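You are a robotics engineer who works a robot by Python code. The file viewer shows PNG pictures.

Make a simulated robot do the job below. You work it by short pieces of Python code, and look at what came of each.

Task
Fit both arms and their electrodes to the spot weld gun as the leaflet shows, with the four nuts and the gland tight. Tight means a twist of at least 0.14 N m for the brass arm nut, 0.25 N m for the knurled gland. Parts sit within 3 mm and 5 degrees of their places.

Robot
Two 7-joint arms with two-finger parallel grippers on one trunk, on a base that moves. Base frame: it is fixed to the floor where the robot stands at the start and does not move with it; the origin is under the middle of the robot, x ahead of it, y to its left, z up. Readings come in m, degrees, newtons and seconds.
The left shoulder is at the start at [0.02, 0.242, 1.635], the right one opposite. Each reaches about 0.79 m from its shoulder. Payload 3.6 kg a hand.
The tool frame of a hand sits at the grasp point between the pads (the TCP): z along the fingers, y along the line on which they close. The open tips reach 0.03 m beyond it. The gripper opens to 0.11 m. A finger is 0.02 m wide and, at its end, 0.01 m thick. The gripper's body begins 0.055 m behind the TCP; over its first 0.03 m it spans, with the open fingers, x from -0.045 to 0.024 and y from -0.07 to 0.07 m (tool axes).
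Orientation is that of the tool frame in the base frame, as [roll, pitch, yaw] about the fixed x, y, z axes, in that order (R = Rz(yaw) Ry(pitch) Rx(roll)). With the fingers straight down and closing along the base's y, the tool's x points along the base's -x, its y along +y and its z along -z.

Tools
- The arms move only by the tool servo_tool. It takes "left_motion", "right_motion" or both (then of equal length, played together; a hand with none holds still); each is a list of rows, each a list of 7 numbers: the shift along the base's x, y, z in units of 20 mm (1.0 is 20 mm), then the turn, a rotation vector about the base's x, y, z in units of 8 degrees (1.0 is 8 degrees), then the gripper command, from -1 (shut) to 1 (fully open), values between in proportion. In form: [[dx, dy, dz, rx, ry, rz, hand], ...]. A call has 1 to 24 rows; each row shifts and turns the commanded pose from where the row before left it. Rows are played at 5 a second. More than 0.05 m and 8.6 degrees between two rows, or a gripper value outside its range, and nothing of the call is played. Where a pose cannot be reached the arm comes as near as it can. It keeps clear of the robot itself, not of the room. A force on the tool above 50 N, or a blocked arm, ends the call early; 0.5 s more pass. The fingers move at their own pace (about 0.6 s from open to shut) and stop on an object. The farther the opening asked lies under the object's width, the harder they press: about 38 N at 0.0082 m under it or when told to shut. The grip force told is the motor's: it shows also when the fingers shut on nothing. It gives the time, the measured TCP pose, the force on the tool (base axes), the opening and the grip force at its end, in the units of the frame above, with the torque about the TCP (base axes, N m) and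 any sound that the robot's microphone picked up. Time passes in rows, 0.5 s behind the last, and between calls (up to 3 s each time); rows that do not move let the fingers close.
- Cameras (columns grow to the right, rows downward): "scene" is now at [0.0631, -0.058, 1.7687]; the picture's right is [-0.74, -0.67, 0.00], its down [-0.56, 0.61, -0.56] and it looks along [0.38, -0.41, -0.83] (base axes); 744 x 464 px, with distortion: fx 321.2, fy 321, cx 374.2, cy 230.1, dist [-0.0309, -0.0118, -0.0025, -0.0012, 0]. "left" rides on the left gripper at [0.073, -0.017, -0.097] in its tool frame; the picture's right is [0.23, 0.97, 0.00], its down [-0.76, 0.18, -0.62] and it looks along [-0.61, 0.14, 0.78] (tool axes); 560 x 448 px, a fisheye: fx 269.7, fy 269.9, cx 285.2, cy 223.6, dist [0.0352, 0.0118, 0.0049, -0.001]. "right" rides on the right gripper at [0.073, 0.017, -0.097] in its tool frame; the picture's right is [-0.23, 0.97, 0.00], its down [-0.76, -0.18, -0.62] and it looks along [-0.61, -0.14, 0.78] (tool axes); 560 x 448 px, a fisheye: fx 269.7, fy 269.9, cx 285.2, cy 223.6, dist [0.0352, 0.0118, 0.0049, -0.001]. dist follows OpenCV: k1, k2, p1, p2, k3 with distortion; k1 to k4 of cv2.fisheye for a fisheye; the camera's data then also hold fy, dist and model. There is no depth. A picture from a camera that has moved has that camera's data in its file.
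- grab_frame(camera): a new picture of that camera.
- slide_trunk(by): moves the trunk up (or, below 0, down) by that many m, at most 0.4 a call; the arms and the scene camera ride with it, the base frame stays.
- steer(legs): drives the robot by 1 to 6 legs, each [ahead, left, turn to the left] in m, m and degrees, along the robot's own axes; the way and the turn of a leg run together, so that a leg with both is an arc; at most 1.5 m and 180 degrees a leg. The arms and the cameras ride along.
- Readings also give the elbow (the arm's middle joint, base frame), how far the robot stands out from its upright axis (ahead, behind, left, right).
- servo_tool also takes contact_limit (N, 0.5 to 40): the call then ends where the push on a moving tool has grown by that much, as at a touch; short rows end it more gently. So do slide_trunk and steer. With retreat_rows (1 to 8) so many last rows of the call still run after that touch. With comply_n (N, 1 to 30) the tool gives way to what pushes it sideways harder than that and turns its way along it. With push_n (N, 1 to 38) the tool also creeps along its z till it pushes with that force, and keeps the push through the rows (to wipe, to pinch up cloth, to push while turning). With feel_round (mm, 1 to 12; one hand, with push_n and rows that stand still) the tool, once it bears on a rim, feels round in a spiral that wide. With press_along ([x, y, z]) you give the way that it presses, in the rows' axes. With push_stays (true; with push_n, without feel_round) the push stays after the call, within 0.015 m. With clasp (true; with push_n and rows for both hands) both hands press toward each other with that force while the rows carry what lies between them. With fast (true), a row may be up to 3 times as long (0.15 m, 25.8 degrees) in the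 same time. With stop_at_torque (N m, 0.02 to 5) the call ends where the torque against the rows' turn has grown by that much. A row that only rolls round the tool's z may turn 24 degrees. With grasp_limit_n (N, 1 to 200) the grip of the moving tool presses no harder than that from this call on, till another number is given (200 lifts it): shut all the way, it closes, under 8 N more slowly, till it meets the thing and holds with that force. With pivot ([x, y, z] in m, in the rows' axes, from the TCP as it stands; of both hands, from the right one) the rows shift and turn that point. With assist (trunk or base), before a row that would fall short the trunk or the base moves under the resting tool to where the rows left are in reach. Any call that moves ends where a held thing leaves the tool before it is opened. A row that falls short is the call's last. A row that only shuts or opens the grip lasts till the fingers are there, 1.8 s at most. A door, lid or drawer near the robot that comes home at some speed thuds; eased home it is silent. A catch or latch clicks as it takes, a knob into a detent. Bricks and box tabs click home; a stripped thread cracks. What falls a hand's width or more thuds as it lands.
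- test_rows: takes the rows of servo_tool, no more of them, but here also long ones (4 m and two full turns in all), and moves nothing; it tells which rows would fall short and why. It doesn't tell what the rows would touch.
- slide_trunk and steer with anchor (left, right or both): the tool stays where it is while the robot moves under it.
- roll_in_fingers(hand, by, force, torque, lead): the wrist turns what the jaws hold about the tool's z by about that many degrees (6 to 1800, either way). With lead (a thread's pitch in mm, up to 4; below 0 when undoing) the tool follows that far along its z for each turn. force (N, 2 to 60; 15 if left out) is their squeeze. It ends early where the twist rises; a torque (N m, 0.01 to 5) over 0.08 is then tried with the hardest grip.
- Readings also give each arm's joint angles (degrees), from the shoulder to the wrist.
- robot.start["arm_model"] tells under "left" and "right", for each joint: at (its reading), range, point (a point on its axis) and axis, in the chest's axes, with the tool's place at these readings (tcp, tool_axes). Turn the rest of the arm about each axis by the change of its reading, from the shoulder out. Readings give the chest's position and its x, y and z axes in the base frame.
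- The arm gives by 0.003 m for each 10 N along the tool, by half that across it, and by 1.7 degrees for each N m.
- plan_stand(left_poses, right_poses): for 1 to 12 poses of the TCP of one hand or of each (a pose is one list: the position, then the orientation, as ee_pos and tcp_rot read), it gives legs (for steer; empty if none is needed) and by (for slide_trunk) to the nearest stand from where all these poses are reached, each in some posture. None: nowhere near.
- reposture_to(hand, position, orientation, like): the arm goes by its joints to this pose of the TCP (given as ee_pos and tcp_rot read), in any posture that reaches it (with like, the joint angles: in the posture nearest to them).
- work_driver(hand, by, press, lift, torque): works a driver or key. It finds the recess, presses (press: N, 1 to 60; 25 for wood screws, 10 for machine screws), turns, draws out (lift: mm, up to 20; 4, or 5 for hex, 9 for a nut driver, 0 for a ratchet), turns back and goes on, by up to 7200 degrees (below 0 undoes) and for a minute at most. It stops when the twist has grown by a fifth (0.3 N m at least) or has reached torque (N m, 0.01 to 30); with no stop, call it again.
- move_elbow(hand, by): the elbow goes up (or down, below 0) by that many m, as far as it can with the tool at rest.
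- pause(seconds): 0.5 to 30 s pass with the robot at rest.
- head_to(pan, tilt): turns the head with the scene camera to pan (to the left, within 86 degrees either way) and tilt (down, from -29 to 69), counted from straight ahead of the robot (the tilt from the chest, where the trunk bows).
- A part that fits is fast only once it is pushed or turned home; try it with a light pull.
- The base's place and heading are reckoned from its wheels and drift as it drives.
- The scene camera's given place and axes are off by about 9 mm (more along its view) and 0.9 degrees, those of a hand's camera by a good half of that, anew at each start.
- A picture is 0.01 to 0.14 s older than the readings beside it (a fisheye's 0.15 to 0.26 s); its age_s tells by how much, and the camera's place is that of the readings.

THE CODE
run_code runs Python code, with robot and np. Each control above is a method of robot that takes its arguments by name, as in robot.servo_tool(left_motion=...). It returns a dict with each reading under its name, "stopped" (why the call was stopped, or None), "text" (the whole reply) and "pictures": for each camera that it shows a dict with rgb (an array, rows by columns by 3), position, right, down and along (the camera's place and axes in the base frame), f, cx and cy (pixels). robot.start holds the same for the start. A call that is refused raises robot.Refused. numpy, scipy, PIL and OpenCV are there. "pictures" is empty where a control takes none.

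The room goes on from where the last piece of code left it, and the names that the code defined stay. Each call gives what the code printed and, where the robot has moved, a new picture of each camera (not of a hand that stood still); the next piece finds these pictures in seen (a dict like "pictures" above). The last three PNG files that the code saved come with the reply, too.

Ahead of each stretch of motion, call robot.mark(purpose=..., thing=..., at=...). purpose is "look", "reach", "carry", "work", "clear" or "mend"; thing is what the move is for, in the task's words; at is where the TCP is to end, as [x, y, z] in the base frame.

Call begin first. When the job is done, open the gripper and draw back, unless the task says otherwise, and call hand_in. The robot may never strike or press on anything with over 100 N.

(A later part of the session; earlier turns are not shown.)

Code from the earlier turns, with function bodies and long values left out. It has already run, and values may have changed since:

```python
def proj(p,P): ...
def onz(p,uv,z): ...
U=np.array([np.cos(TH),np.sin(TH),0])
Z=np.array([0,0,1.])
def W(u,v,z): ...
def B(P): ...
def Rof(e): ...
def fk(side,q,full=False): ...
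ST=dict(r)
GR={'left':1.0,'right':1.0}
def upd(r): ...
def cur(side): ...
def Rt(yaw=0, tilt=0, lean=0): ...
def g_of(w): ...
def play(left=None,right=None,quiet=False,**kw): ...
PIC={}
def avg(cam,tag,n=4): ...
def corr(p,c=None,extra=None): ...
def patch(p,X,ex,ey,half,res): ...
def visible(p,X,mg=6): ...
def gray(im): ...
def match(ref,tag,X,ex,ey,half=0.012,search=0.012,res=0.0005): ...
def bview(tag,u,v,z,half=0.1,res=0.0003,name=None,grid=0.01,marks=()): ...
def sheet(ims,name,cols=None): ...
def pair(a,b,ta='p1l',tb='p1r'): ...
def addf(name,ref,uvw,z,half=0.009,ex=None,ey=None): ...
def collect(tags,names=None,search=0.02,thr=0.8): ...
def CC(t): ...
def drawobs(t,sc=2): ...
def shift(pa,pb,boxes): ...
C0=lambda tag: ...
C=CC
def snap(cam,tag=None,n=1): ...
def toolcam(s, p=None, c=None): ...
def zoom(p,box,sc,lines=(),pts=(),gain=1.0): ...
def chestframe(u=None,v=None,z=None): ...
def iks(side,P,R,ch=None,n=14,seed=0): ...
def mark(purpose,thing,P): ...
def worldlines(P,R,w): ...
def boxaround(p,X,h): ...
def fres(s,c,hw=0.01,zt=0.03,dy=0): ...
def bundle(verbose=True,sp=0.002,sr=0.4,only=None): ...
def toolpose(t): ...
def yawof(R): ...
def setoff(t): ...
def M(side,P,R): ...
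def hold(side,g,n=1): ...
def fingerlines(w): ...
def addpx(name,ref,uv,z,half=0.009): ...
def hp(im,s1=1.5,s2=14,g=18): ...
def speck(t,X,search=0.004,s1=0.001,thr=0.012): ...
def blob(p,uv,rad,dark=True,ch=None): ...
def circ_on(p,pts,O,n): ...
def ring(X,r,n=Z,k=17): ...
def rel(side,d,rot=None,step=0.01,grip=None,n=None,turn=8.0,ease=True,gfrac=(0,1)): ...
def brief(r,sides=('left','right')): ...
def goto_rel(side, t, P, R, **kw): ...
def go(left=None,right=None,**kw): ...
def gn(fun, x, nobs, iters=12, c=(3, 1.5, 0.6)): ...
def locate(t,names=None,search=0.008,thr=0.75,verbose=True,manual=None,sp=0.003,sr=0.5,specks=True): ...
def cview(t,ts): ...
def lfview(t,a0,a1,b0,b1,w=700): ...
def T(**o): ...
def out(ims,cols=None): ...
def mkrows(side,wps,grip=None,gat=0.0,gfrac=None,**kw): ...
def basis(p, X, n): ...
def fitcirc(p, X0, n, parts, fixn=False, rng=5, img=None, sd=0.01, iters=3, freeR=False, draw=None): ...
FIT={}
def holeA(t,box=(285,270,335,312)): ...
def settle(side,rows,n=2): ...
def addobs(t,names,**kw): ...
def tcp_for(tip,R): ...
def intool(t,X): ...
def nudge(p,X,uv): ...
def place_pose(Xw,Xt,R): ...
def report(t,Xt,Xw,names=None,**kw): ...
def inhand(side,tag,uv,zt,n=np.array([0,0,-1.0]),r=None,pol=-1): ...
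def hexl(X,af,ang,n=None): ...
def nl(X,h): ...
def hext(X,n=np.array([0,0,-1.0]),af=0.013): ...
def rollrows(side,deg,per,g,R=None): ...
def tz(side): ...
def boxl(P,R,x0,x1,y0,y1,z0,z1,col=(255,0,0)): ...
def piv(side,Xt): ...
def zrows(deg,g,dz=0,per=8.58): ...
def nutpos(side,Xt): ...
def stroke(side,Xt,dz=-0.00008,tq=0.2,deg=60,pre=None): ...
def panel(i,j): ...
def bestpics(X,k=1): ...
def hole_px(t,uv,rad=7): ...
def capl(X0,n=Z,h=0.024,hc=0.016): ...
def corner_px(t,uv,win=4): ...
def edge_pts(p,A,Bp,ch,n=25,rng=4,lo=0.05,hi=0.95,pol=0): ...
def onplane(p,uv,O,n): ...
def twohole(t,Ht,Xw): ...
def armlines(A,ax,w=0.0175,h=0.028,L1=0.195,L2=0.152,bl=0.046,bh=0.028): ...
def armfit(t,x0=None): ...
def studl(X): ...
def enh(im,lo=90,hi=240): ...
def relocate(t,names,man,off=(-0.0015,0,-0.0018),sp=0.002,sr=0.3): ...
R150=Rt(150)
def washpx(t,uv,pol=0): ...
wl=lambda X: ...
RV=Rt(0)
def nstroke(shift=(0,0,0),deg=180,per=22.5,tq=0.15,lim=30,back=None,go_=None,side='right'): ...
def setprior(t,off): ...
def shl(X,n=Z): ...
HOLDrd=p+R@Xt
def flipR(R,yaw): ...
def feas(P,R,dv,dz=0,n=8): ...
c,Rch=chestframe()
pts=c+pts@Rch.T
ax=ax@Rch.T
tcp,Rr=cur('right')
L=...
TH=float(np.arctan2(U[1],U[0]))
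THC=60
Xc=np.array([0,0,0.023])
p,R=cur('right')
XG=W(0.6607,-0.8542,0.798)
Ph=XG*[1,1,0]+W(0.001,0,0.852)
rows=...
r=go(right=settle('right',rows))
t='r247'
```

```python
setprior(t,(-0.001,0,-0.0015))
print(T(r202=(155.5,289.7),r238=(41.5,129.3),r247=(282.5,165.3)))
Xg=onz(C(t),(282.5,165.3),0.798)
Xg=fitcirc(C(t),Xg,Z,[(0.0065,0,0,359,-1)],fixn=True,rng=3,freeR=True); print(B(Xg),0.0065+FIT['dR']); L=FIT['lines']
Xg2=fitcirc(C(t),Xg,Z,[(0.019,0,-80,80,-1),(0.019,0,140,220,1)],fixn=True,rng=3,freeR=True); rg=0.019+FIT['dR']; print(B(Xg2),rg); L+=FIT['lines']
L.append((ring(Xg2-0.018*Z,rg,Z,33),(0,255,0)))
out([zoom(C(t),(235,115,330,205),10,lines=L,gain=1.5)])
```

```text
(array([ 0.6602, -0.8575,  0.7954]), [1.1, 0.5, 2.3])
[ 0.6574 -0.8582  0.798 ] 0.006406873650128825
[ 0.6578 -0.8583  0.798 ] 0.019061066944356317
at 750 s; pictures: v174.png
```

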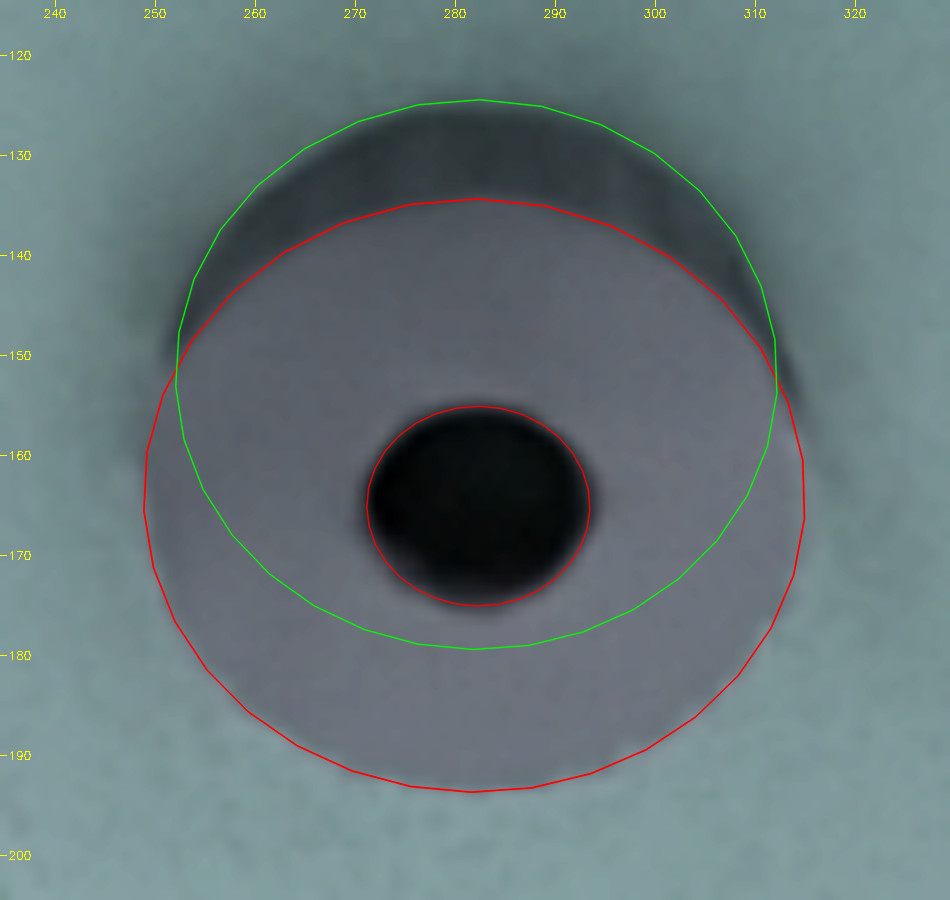

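```python
Xg=onz(C(t),proj(C(t),((Xg+Xg2)/2)[None])[0],0.7962); print(B(Xg))
Pg=Xg*[1,1,0]+Z*0.8098; mark('reach','knurled gland',Pg)
r=go(right=settle('right',goto_rel('right',t,Pg,Rt(40),step=0.009)),contact_limit=4)
snap('right','r248',2); t='r248'
zt=B(cur('right')[0])[2]-0.0015-0.7962
Xt=inhand('right',t,(285,207),zt,r=0.0065); print(Xt*1e3)
tc=toolcam('right',PIC[t]); nz=np.array([0,0,-1.0])
out([zoom(tc,(215,140,355,260),7,lines=[ring(Xt,0.0065,nz,33),ring(Xt,0.0192,nz,33)],gain=1.5)])
```

```text
[ 0.6584 -0.8578  0.7962]
right uvz [ 0.6595 -0.8585  0.8138] yaw 40.0 z_t [ 0.001  0.001 -1.   ] F [-0.5 -1.3 -0.4] T [-0.01  0.03  0.  ] w 0.0542 gf 0.0 q [43, 75, -77, 67, 109, -59, -35] elb [ 0.44 -0.79  1.19]
 t 752.0 stopped:  {'left_mean force': [0.1, -0.04, 0.15], 'right_mean force': [-0.02, -0.42, -0.16], 'stops so far': '1, the hardest at 66 N'}
[-2.6833 -0.4504 16.0996]
at 752 s; pictures: scene, right, v175.png
```

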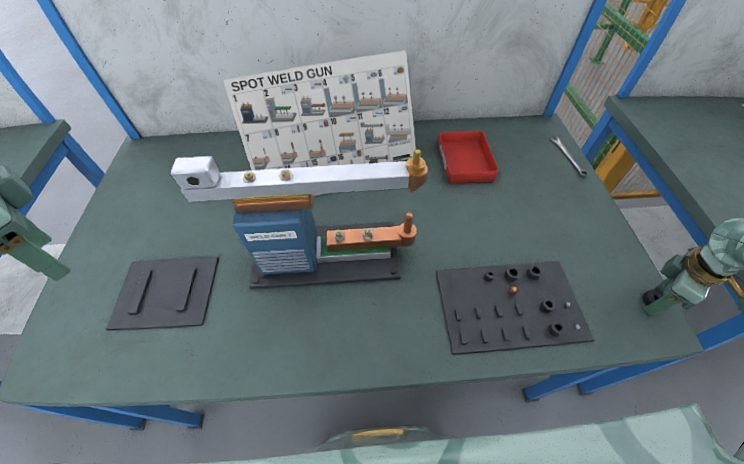

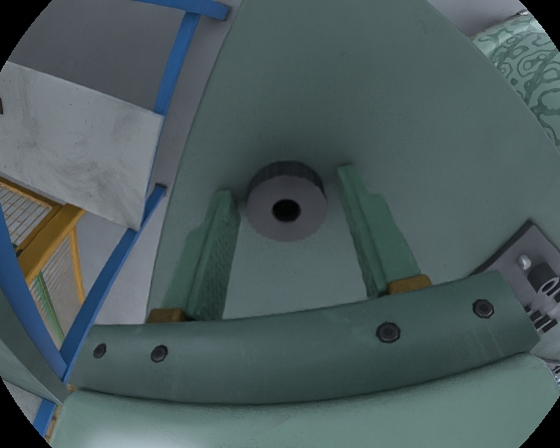

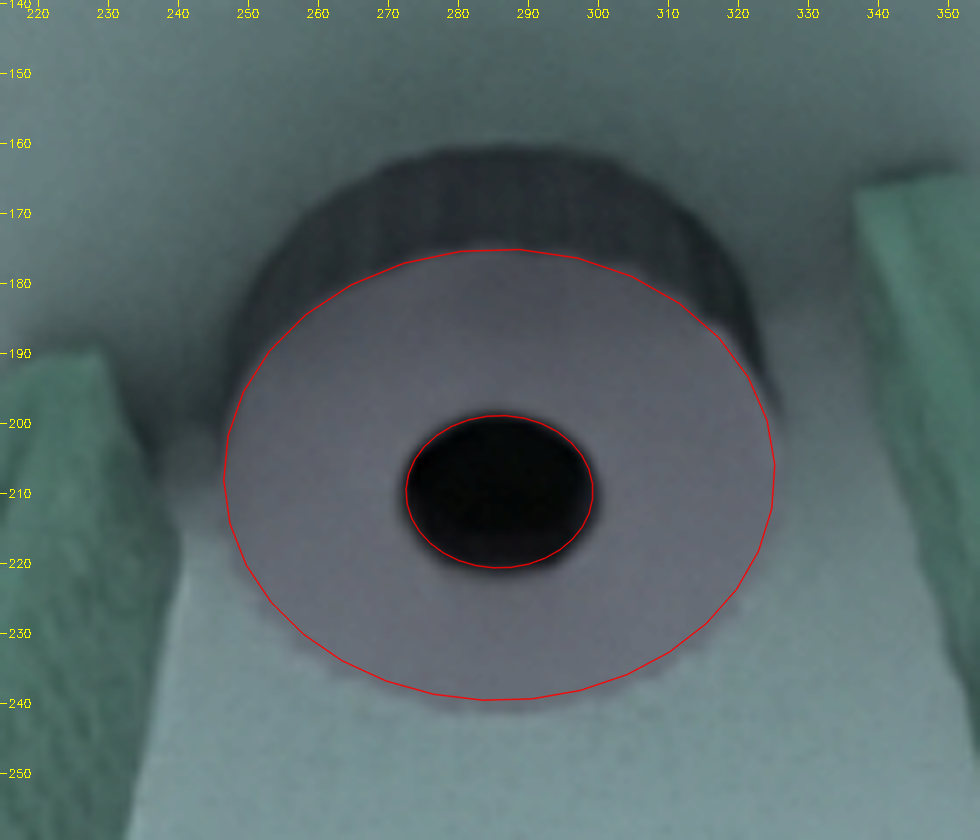

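```python
Xt=fitcirc(tc,Xt,nz,[(0.0193,0,-70,70,-1),(0.0193,0,140,220,1),(0.0066,0,0,359,-1)],rng=2,sd=0.0015); print(Xt*1e3,FIT['res'].std())
R=cur('right')[1]; d=R@np.array([Xt[0],Xt[1],Xt[2]-0.0143]); print(B(d)*1e3)
r=play(right=settle('right',[[*map(float,d/0.02),0,0,0,GR['right']]],1),contact_limit=3)
if not r['stopped']:
    r=play(right=hold('right',-1,1),grasp_limit_n=200)
    if 0.034<ST['right_grip_width']<0.041:
        mark('carry','knurled gland',HOLDrd*[1,1,0]+Z*1.072)
        r=go(right=settle('right',rel('right',(0,0,0.02),n=3),1),contact_limit=8)
snap('right','r249',3); t='r249'; tc=toolcam('right',PIC[t])
Xt=inhand('right',t,(285,207),0.0143,r=0.0066); print(Xt*1e3)
out([zoom(tc,(215,140,355,260),7,lines=[ring(Xt,0.0066,nz,33),ring(Xt,0.0193,nz,33),ring(Xt-0.0162*nz,0.0193,nz,33)],gain=1.5)])
```

```text
[-0.6646  0.092  12.7171] 0.4668173079293627
[0.4479 0.4959 1.5841]
right uvz [ 0.659  -0.8588  0.8159] yaw 39.9 z_t [ 0.001 -0.001 -1.   ] F [-0.6  0.5 -0.3] T [-0.05 -0.06 -0.02] w 0.0542 gf 0.1 q [43, 75, -77, 68, 109, -59, -34] elb [ 0.45 -0.79  1.19]
 t 752.6 stopped:  {'stops so far': '1, the hardest at 66 N'}
right uvz [ 0.6591 -0.8582  0.8155] yaw 39.9 z_t [ 0.001 -0.001 -1.   ] F [ 0.3 -0.2  0.5] T [-0.01 -0.    0.02] w 0.0388 gf 38.3 q [43, 75, -77, 68, 109, -59, -34] elb [ 0.44 -0.79  1.19]
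 t 753.8 stopped:  {'left_mean force': [-0.18, -0.03, -0.06], 'right_mean force': [-0.15, 0.4, 0.26], 'stops so far': '1, the hardest at 66 N'}
right uvz [ 0.6599 -0.8578  0.8356] yaw 40.0 z_t [ 0.001 -0.001 -1.   ] F [ 0.1 -0.6 -0.8] T [-0.02 -0.04 -0.05] w 0.0388 gf 38.3 q [44, 78, -76, 72, 109, -61, -32] elb [ 0.44 -0.79  1.2 ]
 t 754.9 stopped:  {'stops so far': '1, the hardest at 66 N'}
[ 0.0373  0.2964 14.2998]
at 755 s; pictures: scene, right, v176.png
```

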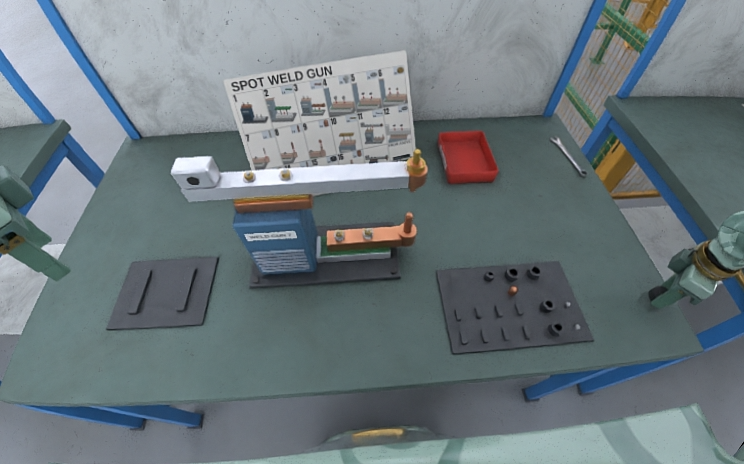

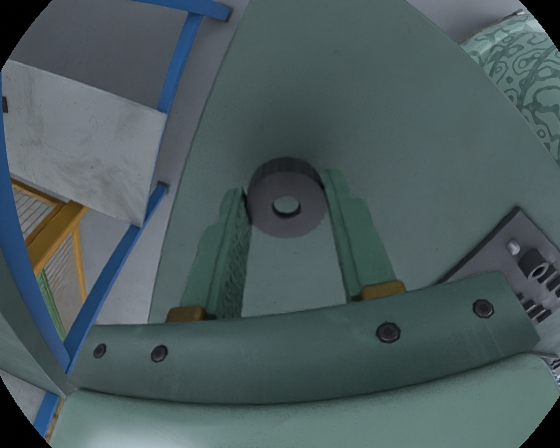

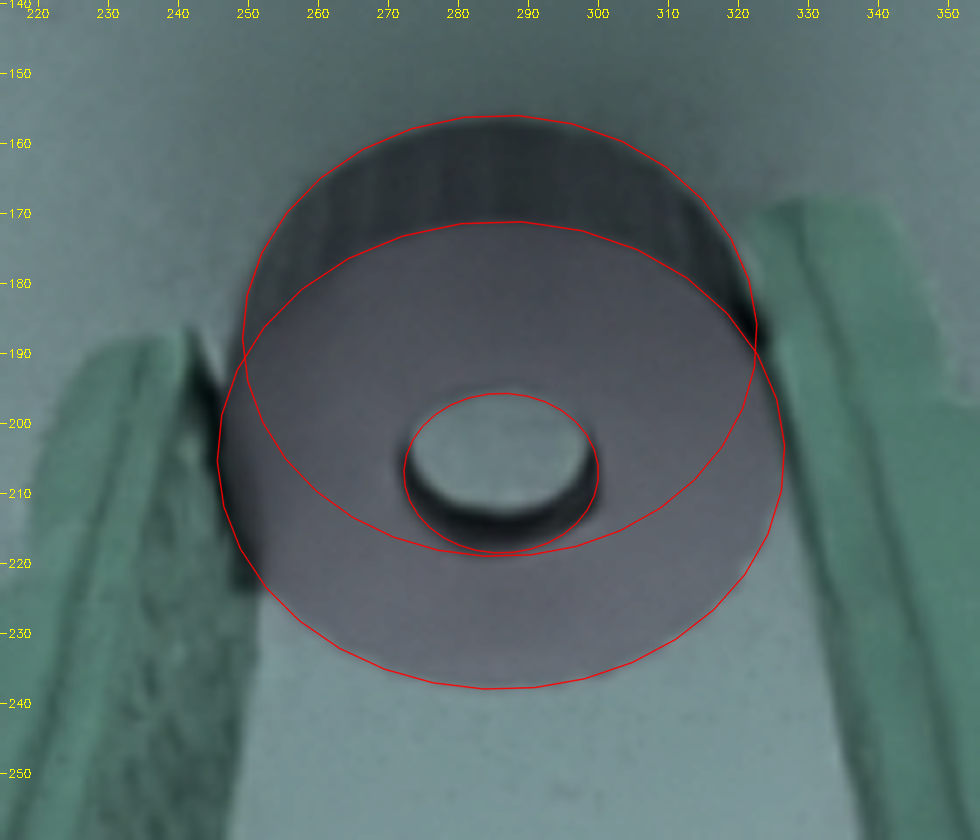

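```python
Xt=inhand('right',t,(286,207),0.018,r=0.0068)
Xt=fitcirc(tc,Xt,nz,[(0.020,0,-50,50,-1),(0.020,0,150,210,1),(0.0068,0,0,359,0)],rng=1.5,sd=0.001); print(Xt*1e3,FIT['res'].std())
Ph=(HOLDrd-R150@Xt)*[1,1,0]+Z*1.139
rows=mkrows('right',[(W(0.675,-0.82,0.93),Rt(48)),(W(0.76,-0.57,1.10),Rt(100)),(Ph+W(-0.012,-0.035,0.008),Rt(143)),(Ph,R150)],step=0.036)
r=go(right=settle('right',rows))
snap('right','r250',3); snap('scene','s250',3); t='r250'
out([zoom(PIC[t],(230,95,340,245),7),zoom(PIC['s250'],(370,80,470,230),7)])
```

```text
[-2.5533 -0.308  18.0369] 0.5029875858251724
right uvz [ 0.8384 -0.3456  1.1388] yaw 150.2 z_t [-0.005 -0.001 -1.   ] F [ 1.  -0.6 -1.4] T [-0.01 -0.    0.03] w 0.0384 gf 38.0 q [88, 19, -68, 81, 134, -140, -37] elb [ 0.67 -0.57  1.24]
 t 759.4 stopped:  {'left_mean force': [-0.06, 0.04, 0.14], 'right_mean force': [0.47, 0.38, -1.02], 'stops so far': '1, the hardest at 66 N'}
at 759 s; pictures: scene, right, v177.png
```

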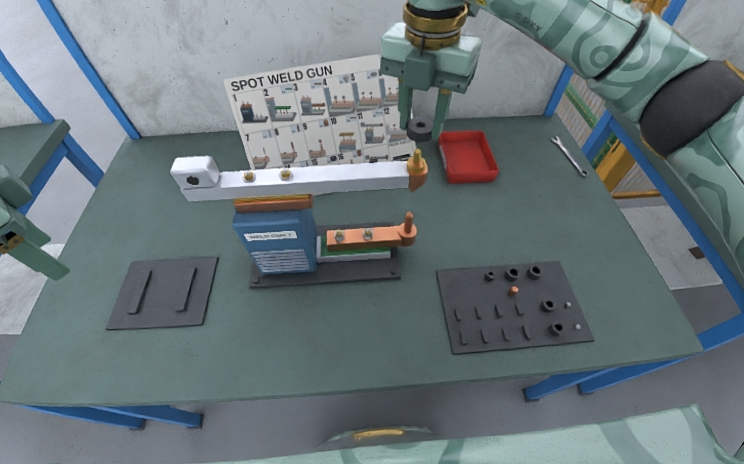

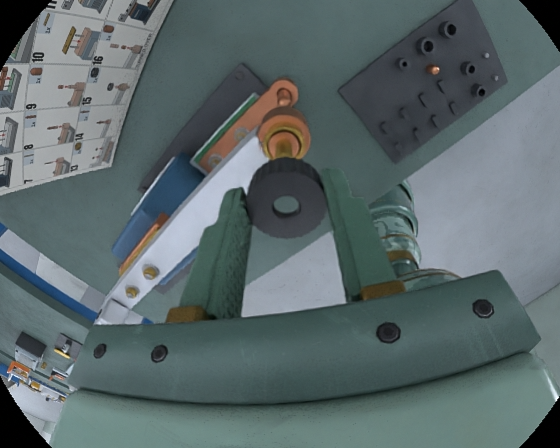

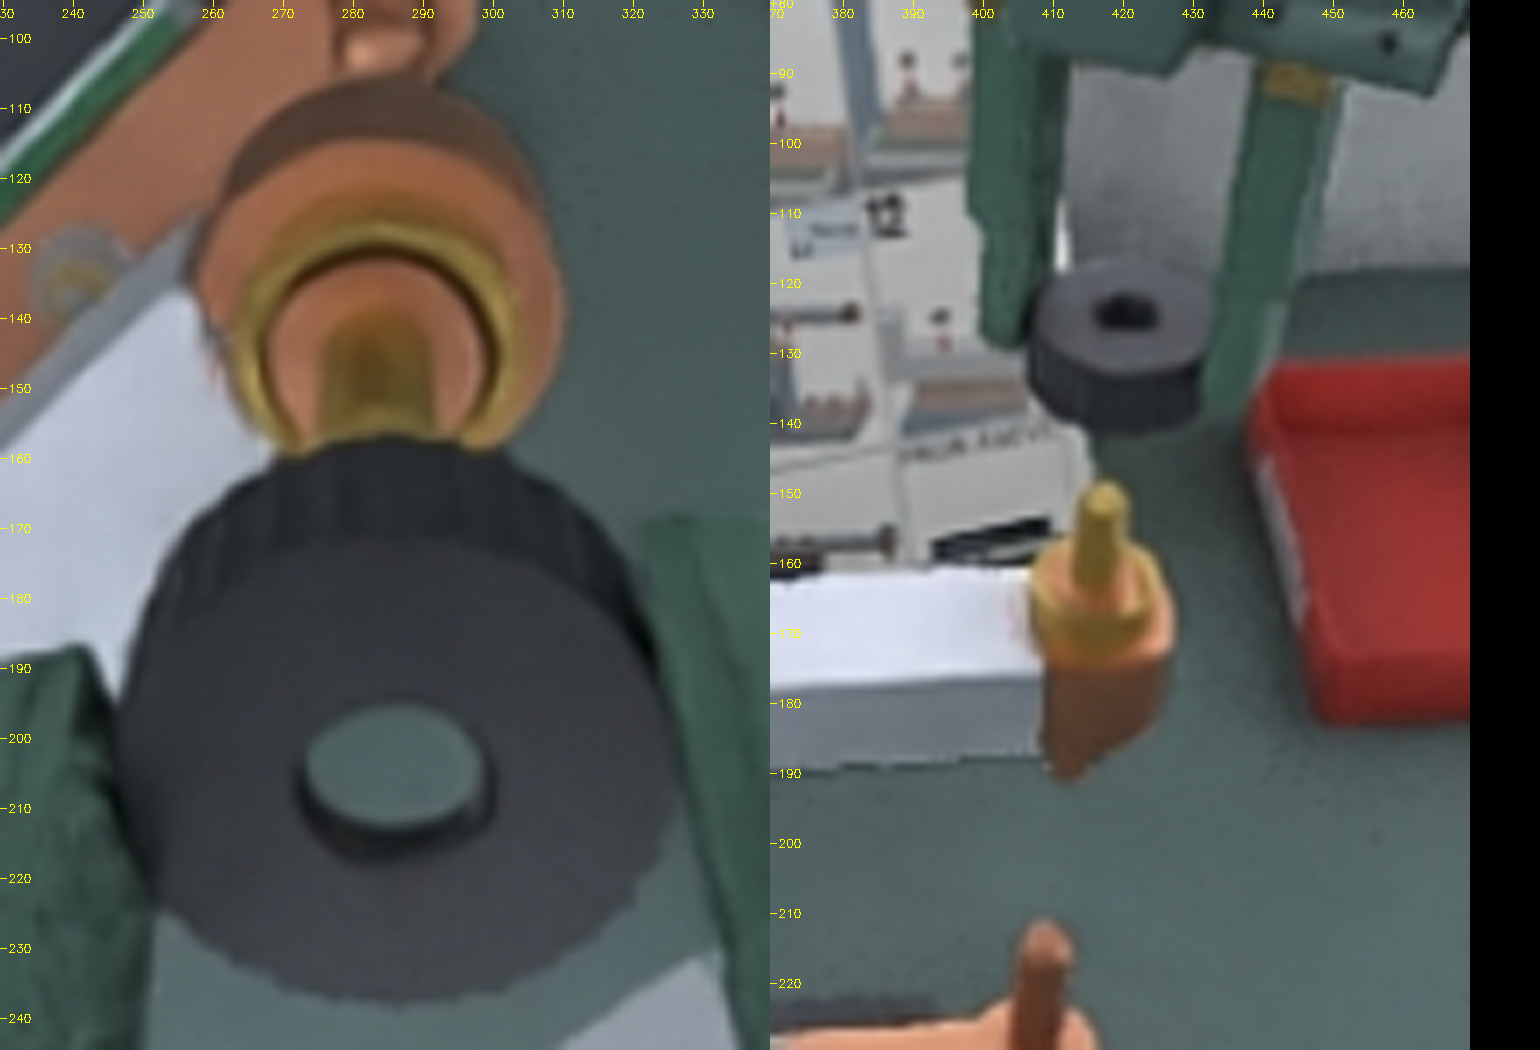

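```python
tc=toolcam('right',PIC[t]); p,R=cur('right'); zr=B(p)[2]
Xc1=inhand('right',t,(283.5,145.5),zr-1.0495); Xc1=fitcirc(tc,Xc1,nz,[(0.0108,0,60,300,1)],fixn=True,rng=2); L=FIT['lines']
Xc2=inhand('right',t,(283.5,139),zr-1.0378); Xc2=fitcirc(tc,Xc2,nz,[(0.020,0,70,290,0)],fixn=True,rng=2); L+=FIT['lines']
print(Xc1*1e3,Xc2*1e3)
Ac=p+R@((Xc1+Xc2)/2); e=B(p+R@Xt)-B(Ac); print('gland - holder',e*1e3,B(Ac))
out([zoom(tc,(248,105,322,170),12,lines=L)])
dz=(1.0733+0.008)-B(p+R@Xt)[2]; print(dz)
if np.linalg.norm(e[:2])<0.007:
    rows=mkrows('right',[(p+W(-e[0],-e[1],-0.02),R),(p+W(-e[0],-e[1],dz),R)],step=0.005)
    r=go(right=settle('right',rows),contact_limit=3)
    snap('right','r251',3); t='r251'; tc=toolcam('right',PIC[t])
    out([zoom(tc,(255,180,315,230),14,gain=1.6,lines=[ring(Xt,0.0068,nz,33),(ring(Xt-0.008*nz,0.0048,nz,33),(0,255,0))])])
```

```text
[ 1.1164 -1.0164 89.3001] [  1.0546  -0.8278 101.0001]
gland - holder [-3.0955  1.3753 77.1271] [ 0.8393 -0.3455  1.0436]
-0.03947115077691765
right uvz [ 0.8451 -0.3494  1.0985] yaw 150.2 z_t [-0.006 -0.    -1.   ] F [-0.1  0.2 -1.3] T [ 0.01  0.03 -0.02] w 0.0384 gf 38.0 q [82, 18, -66, 81, 126, -137, -40] elb [ 0.67 -0.57  1.22]
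 t 761.8 stopped:  {'left_mean force': [-0.09, 0.08, 0.02], 'right_mean force': [0.08, -0.6, -1.61], 'stops so far': '1, the hardest at 66 N'}
at 762 s; pictures: scene, right, v178.png, v179.png
```

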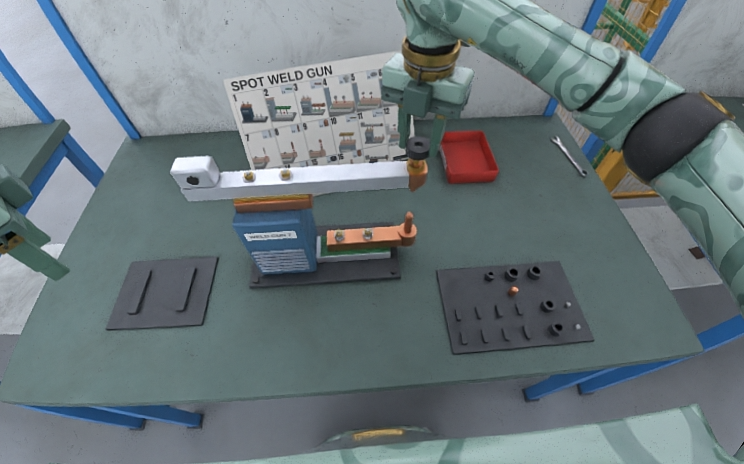

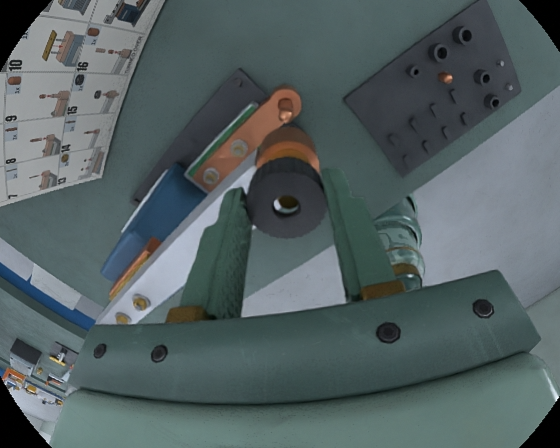

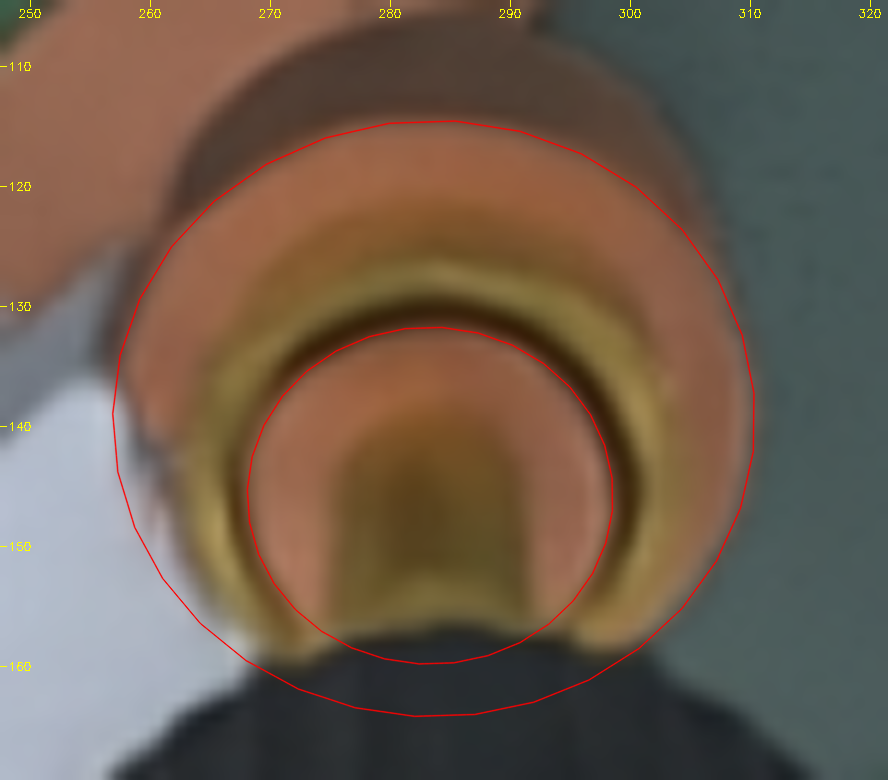

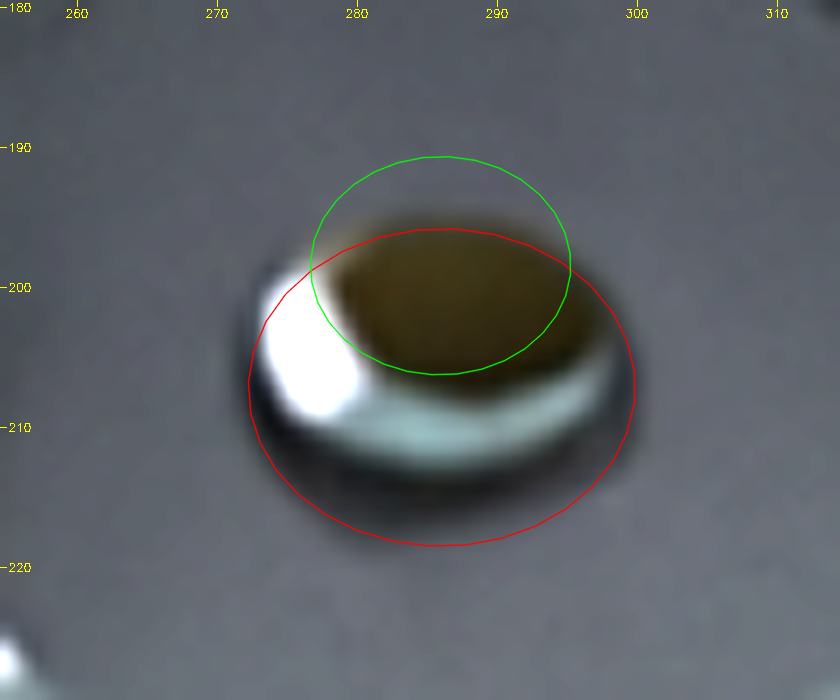

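```python
p,R=cur('right'); zr=B(p)[2]
Xc2=fitcirc(tc,np.array([-0.0028,0.001,zr-1.0378]),nz,[(0.020,0,115,245,0)],fixn=True,rng=3); L=FIT['lines']; print(Xc2*1e3,FIT['res'].std())
Xst=np.array([Xc2[0],Xc2[1],zr-1.0733])
L+=[ring(Xc2-np.array([0,0,-0.029]),0.020,nz,33),(ring(Xst,0.0048,nz,33),(0,255,0)),(ring(Xst+np.array([0,0,0.0012]),0.006,nz,33),(0,255,255))]
print('stem - gland (tool)',(Xst-Xt)*1e3)
out([zoom(tc,(245,115,330,225),9,lines=L,gain=1.4),zoom(C('right') if False else PIC[t],(245,115,330,225),9,gain=1.4)])
snap('scene','s251',3); out([zoom(PIC['s251'],(390,120,450,200),12)])
```

```text
[-4.762  0.906 60.7  ] 0.24263210617529662
stem - gland (tool) [-2.2086  1.214   7.1631]
at 762 s; pictures: v180.png, v181.png
```

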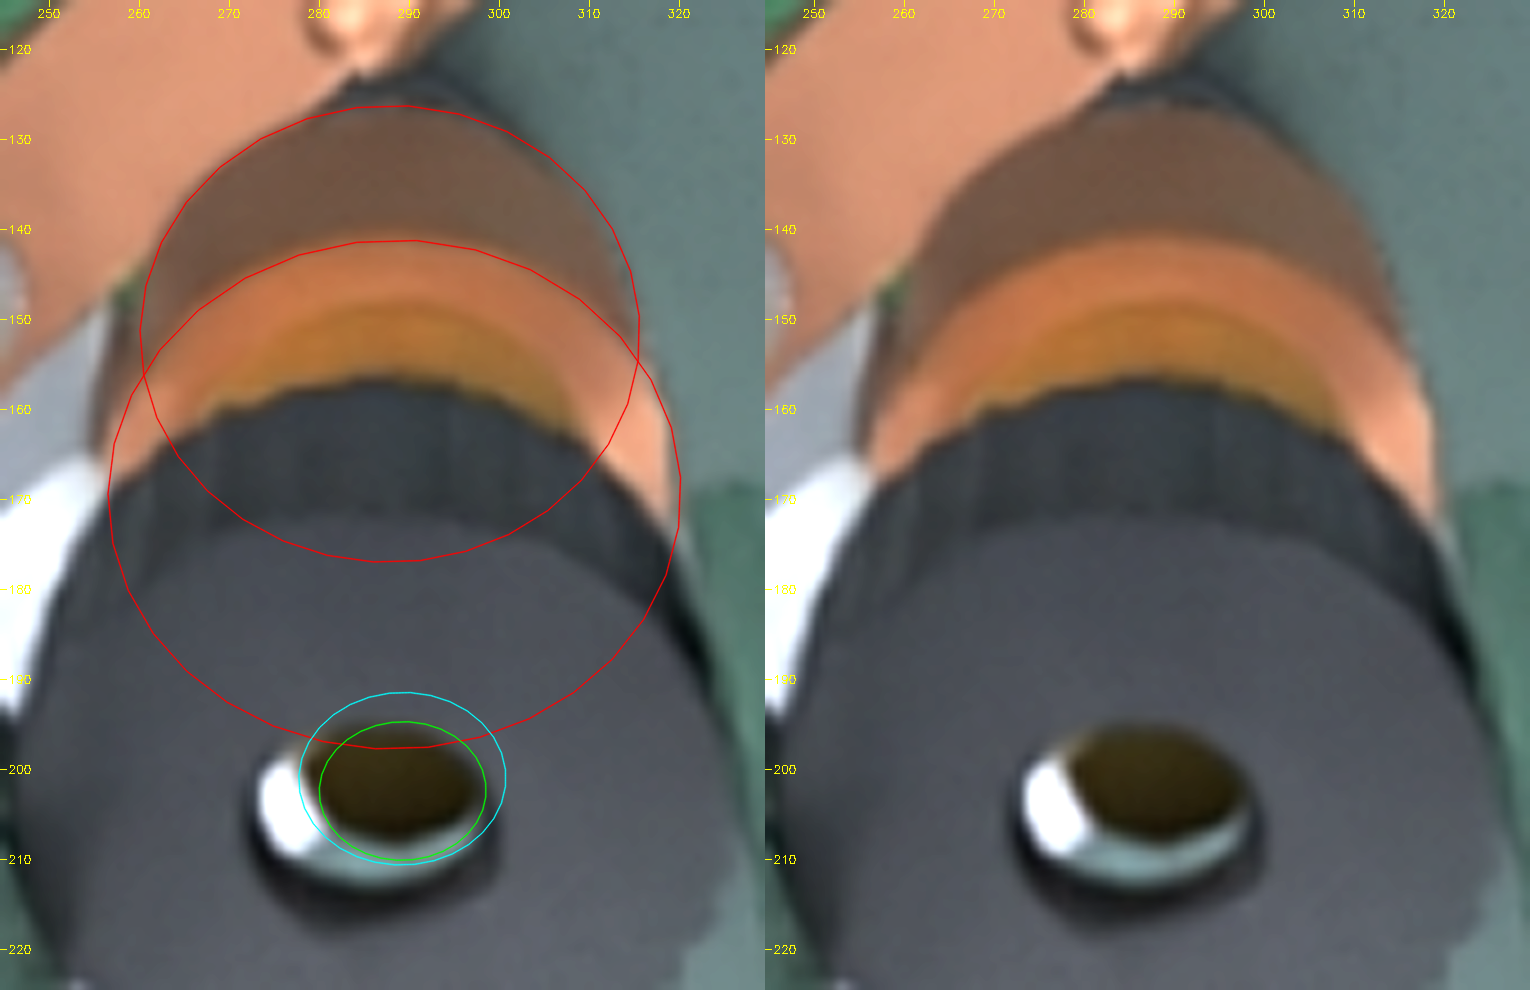

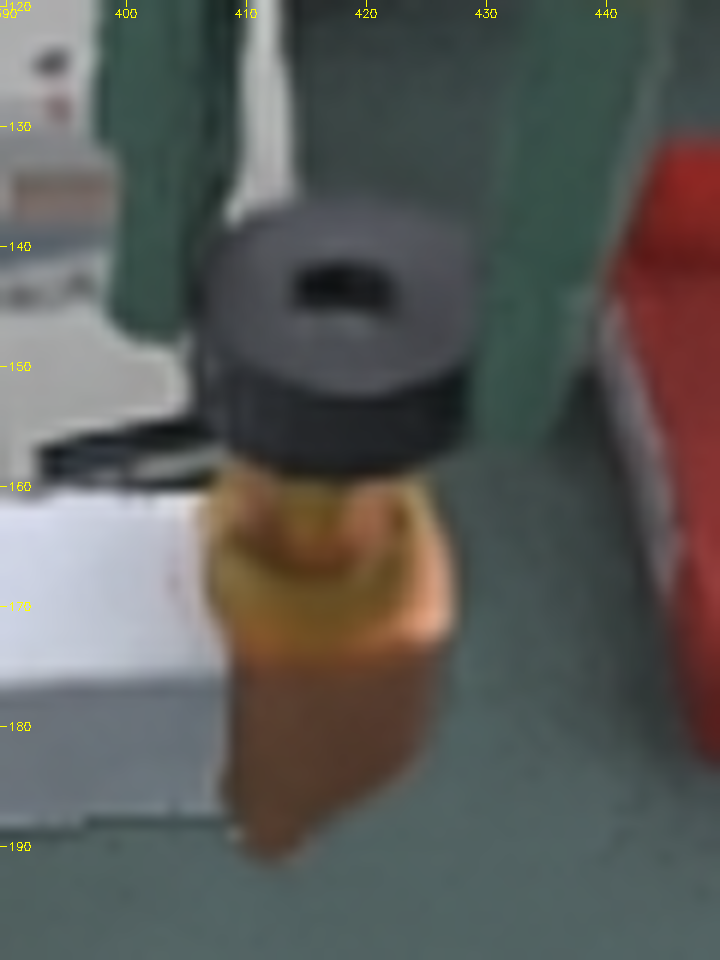

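```python
d=R@np.array([-0.0017,0.0012,0])
rows=[[*map(float,d/0.02),0,0,0,-1.0]]+[[0,0,-0.002/0.02,0,0,0,-1.0]]*14
r=go(right=rows,contact_limit=3.5)
snap('right','r252',3); snap('scene','s252',3); t='r252'; tc=toolcam('right',PIC[t])
out([zoom(tc,(235,125,340,245),8,gain=1.4),zoom(PIC['s252'],(390,120,450,200),12)])
```

```text
right uvz [ 0.8412 -0.3486  1.08  ] yaw 150.2 z_t [-0.006 -0.    -1.   ] F [-2.3  2.5 -1. ] T [ 0.02 -0.02  0.02] w 0.0384 gf 38.0 q [78, 18, -64, 82, 123, -137, -41] elb [ 0.67 -0.57  1.19]
 t 764.8 stopped: stopped in row 12 (right hand): the force on the tool changed by as much as was asked; the {'stops so far': '1, the hardest at 66 N'}
at 765 s; pictures: scene, right, v182.png
```

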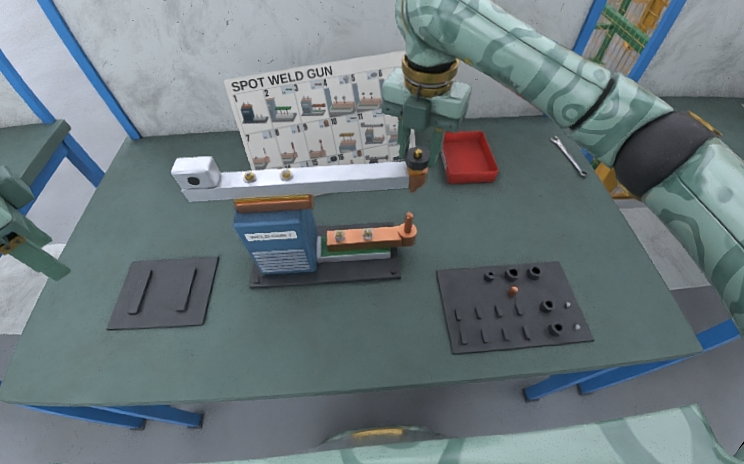

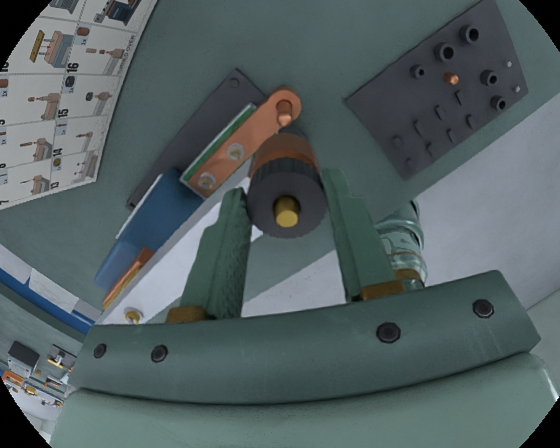

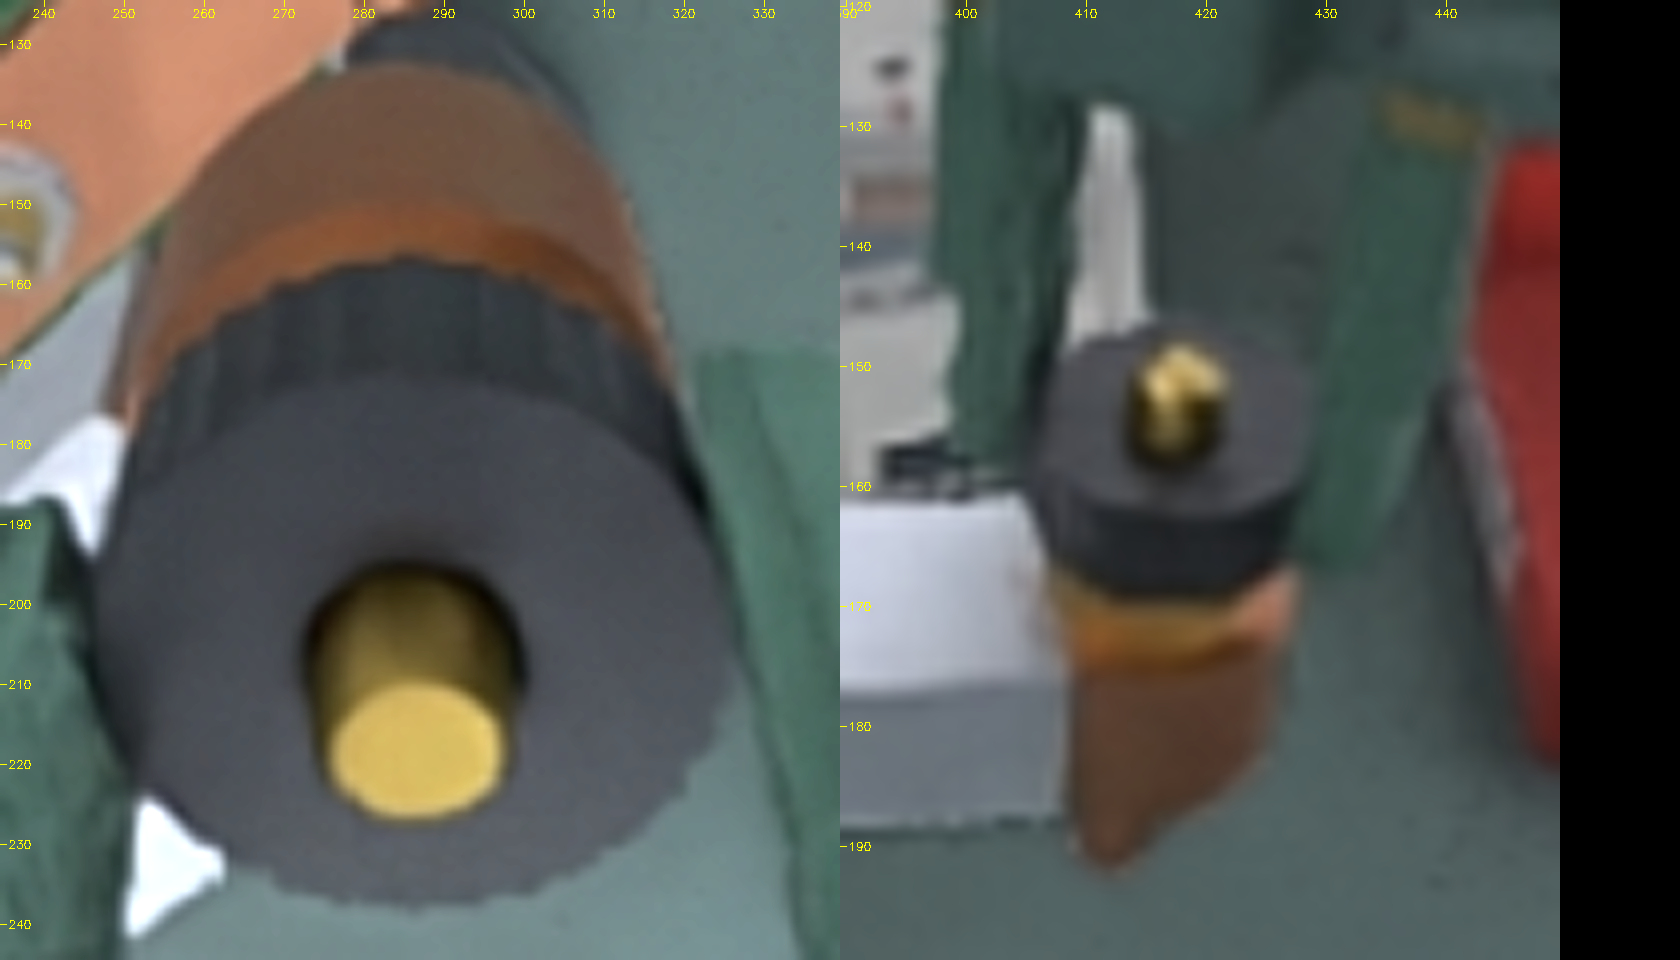

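```python
p,R=cur('right'); mark('work','knurled gland',p-Z*0.008)
rows=[[*map(float,W(-0.0006,0.0006,0)/0.02),0,0,0,-1.0]]+zrows(-180,-1)
r=play(right=rows,pivot=piv('right',Xt),push_n=3,stop_at_torque=0.2)
print('tz',tz('right'))
snap('right','r253',3); snap('scene','s253',3); t='r253'; tc=toolcam('right',PIC[t])
out([zoom(tc,(235,125,340,245),8,gain=1.4),zoom(PIC['s253'],(390,120,450,200),12)])
```

```text
right uvz [ 0.8357 -0.3454  1.0749] yaw -30.1 z_t [ 0.005  0.001 -1.   ] F [1.7 0.3 3.3] T [0.02 0.02 0.02] w 0.0381 gf 36.7 q [101, 22, -99, 83, 127, -100, 122] elb [ 0.67 -0.58  1.29]
 t 769.5 stopped:  {'stops so far': '1, the hardest at 66 N'}
tz -0.019856635348116308
at 770 s; pictures: scene, right, v183.png
```

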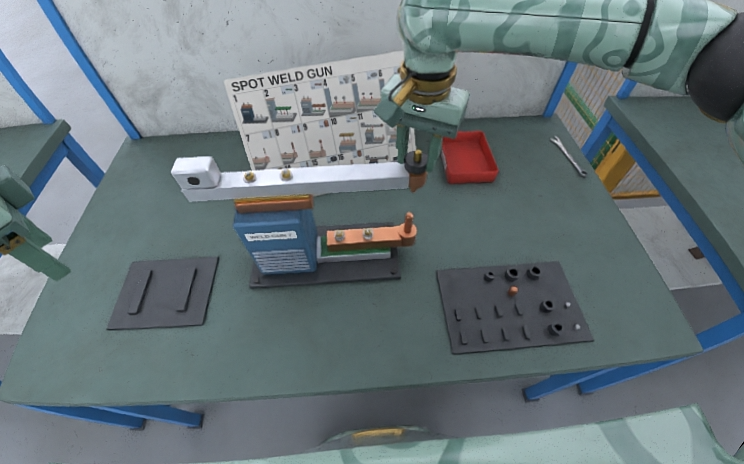

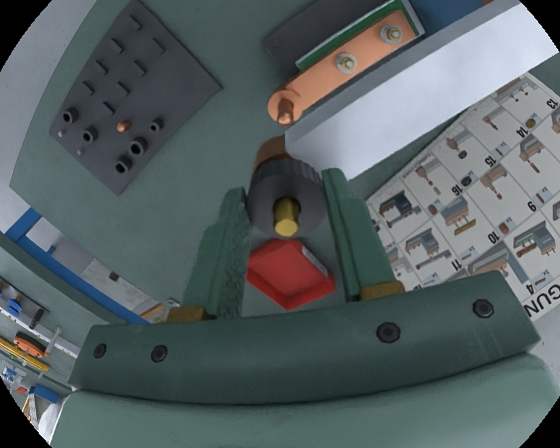

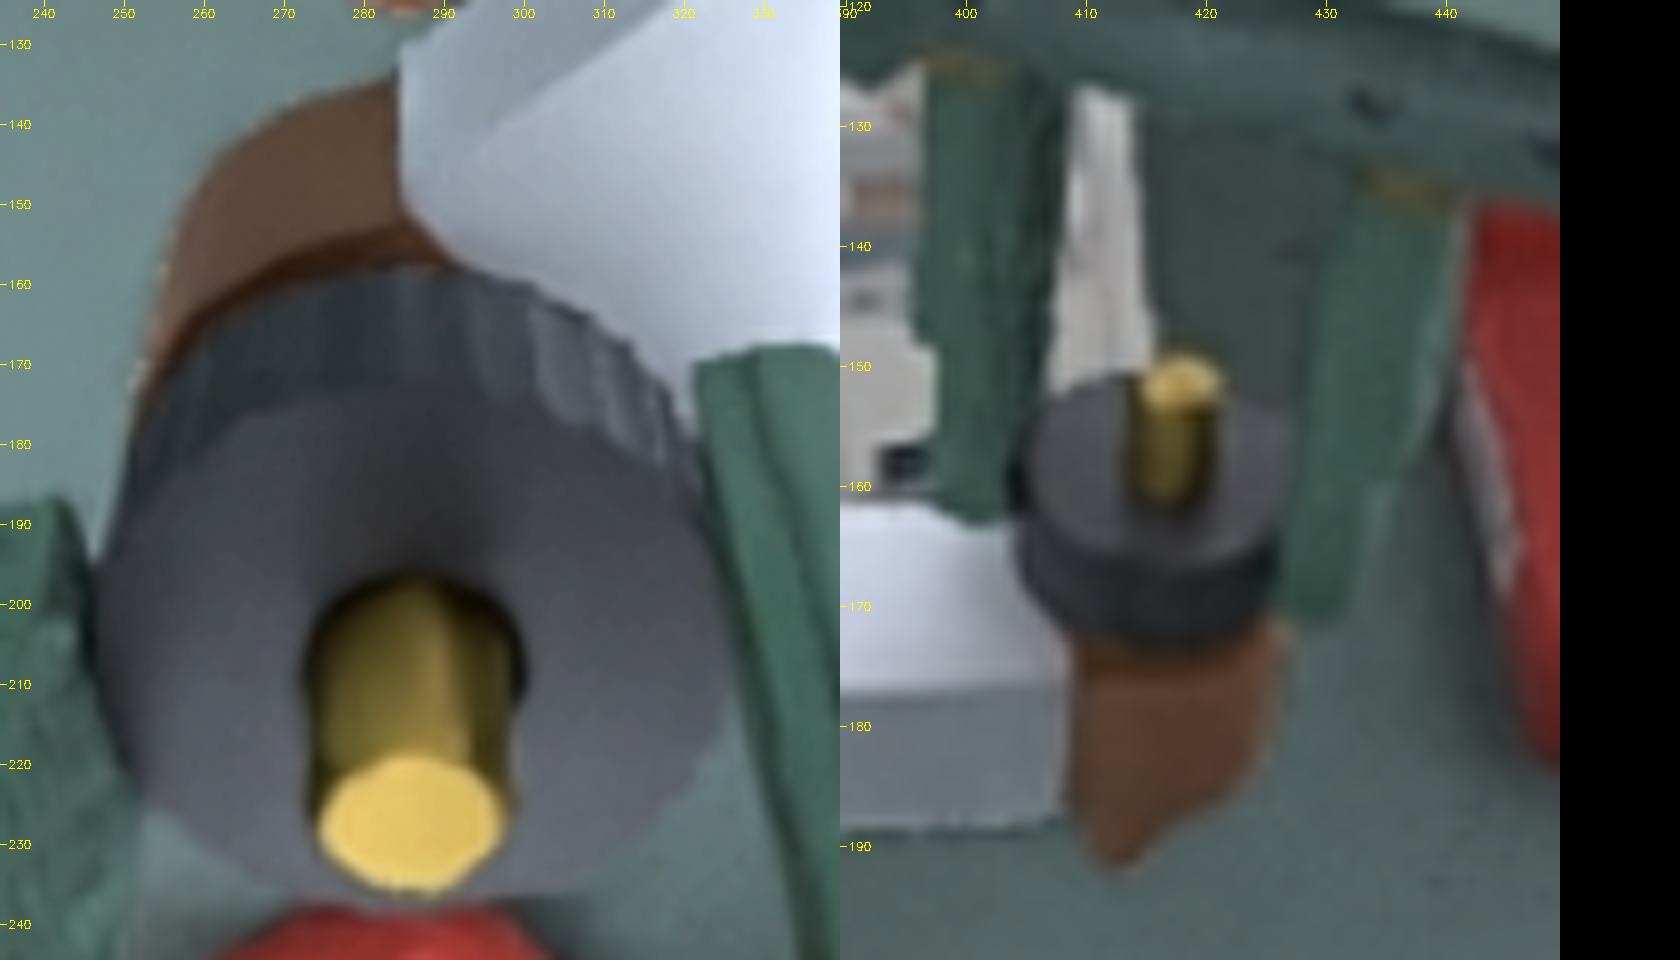

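```python
GG=g_of(0.049); R=cur('right')[1]; gt=180
r=nstroke(shift=R@np.array([-0.0029,0,0])+W(0,0,-0.0015),per=15,tq=0.15,lim=200,go_=GG); gt+=180
snap('right','r254',3); snap('scene','s254',3); t='r254'; tc=toolcam('right',PIC[t])
out([zoom(tc,(235,125,340,245),8,gain=1.4),zoom(PIC['s254'],(390,120,450,200),12)])
```

```text
775.8 [ 0.8378 -0.3469  1.0709] yaw -30.0 [-0.003 -0.002] [-2.9  1.9  0.6] tz -0.030 0.0381 [101, 21, -100, 82, 127, -99, 121]
at 776 s; pictures: scene, right, v184.png
```

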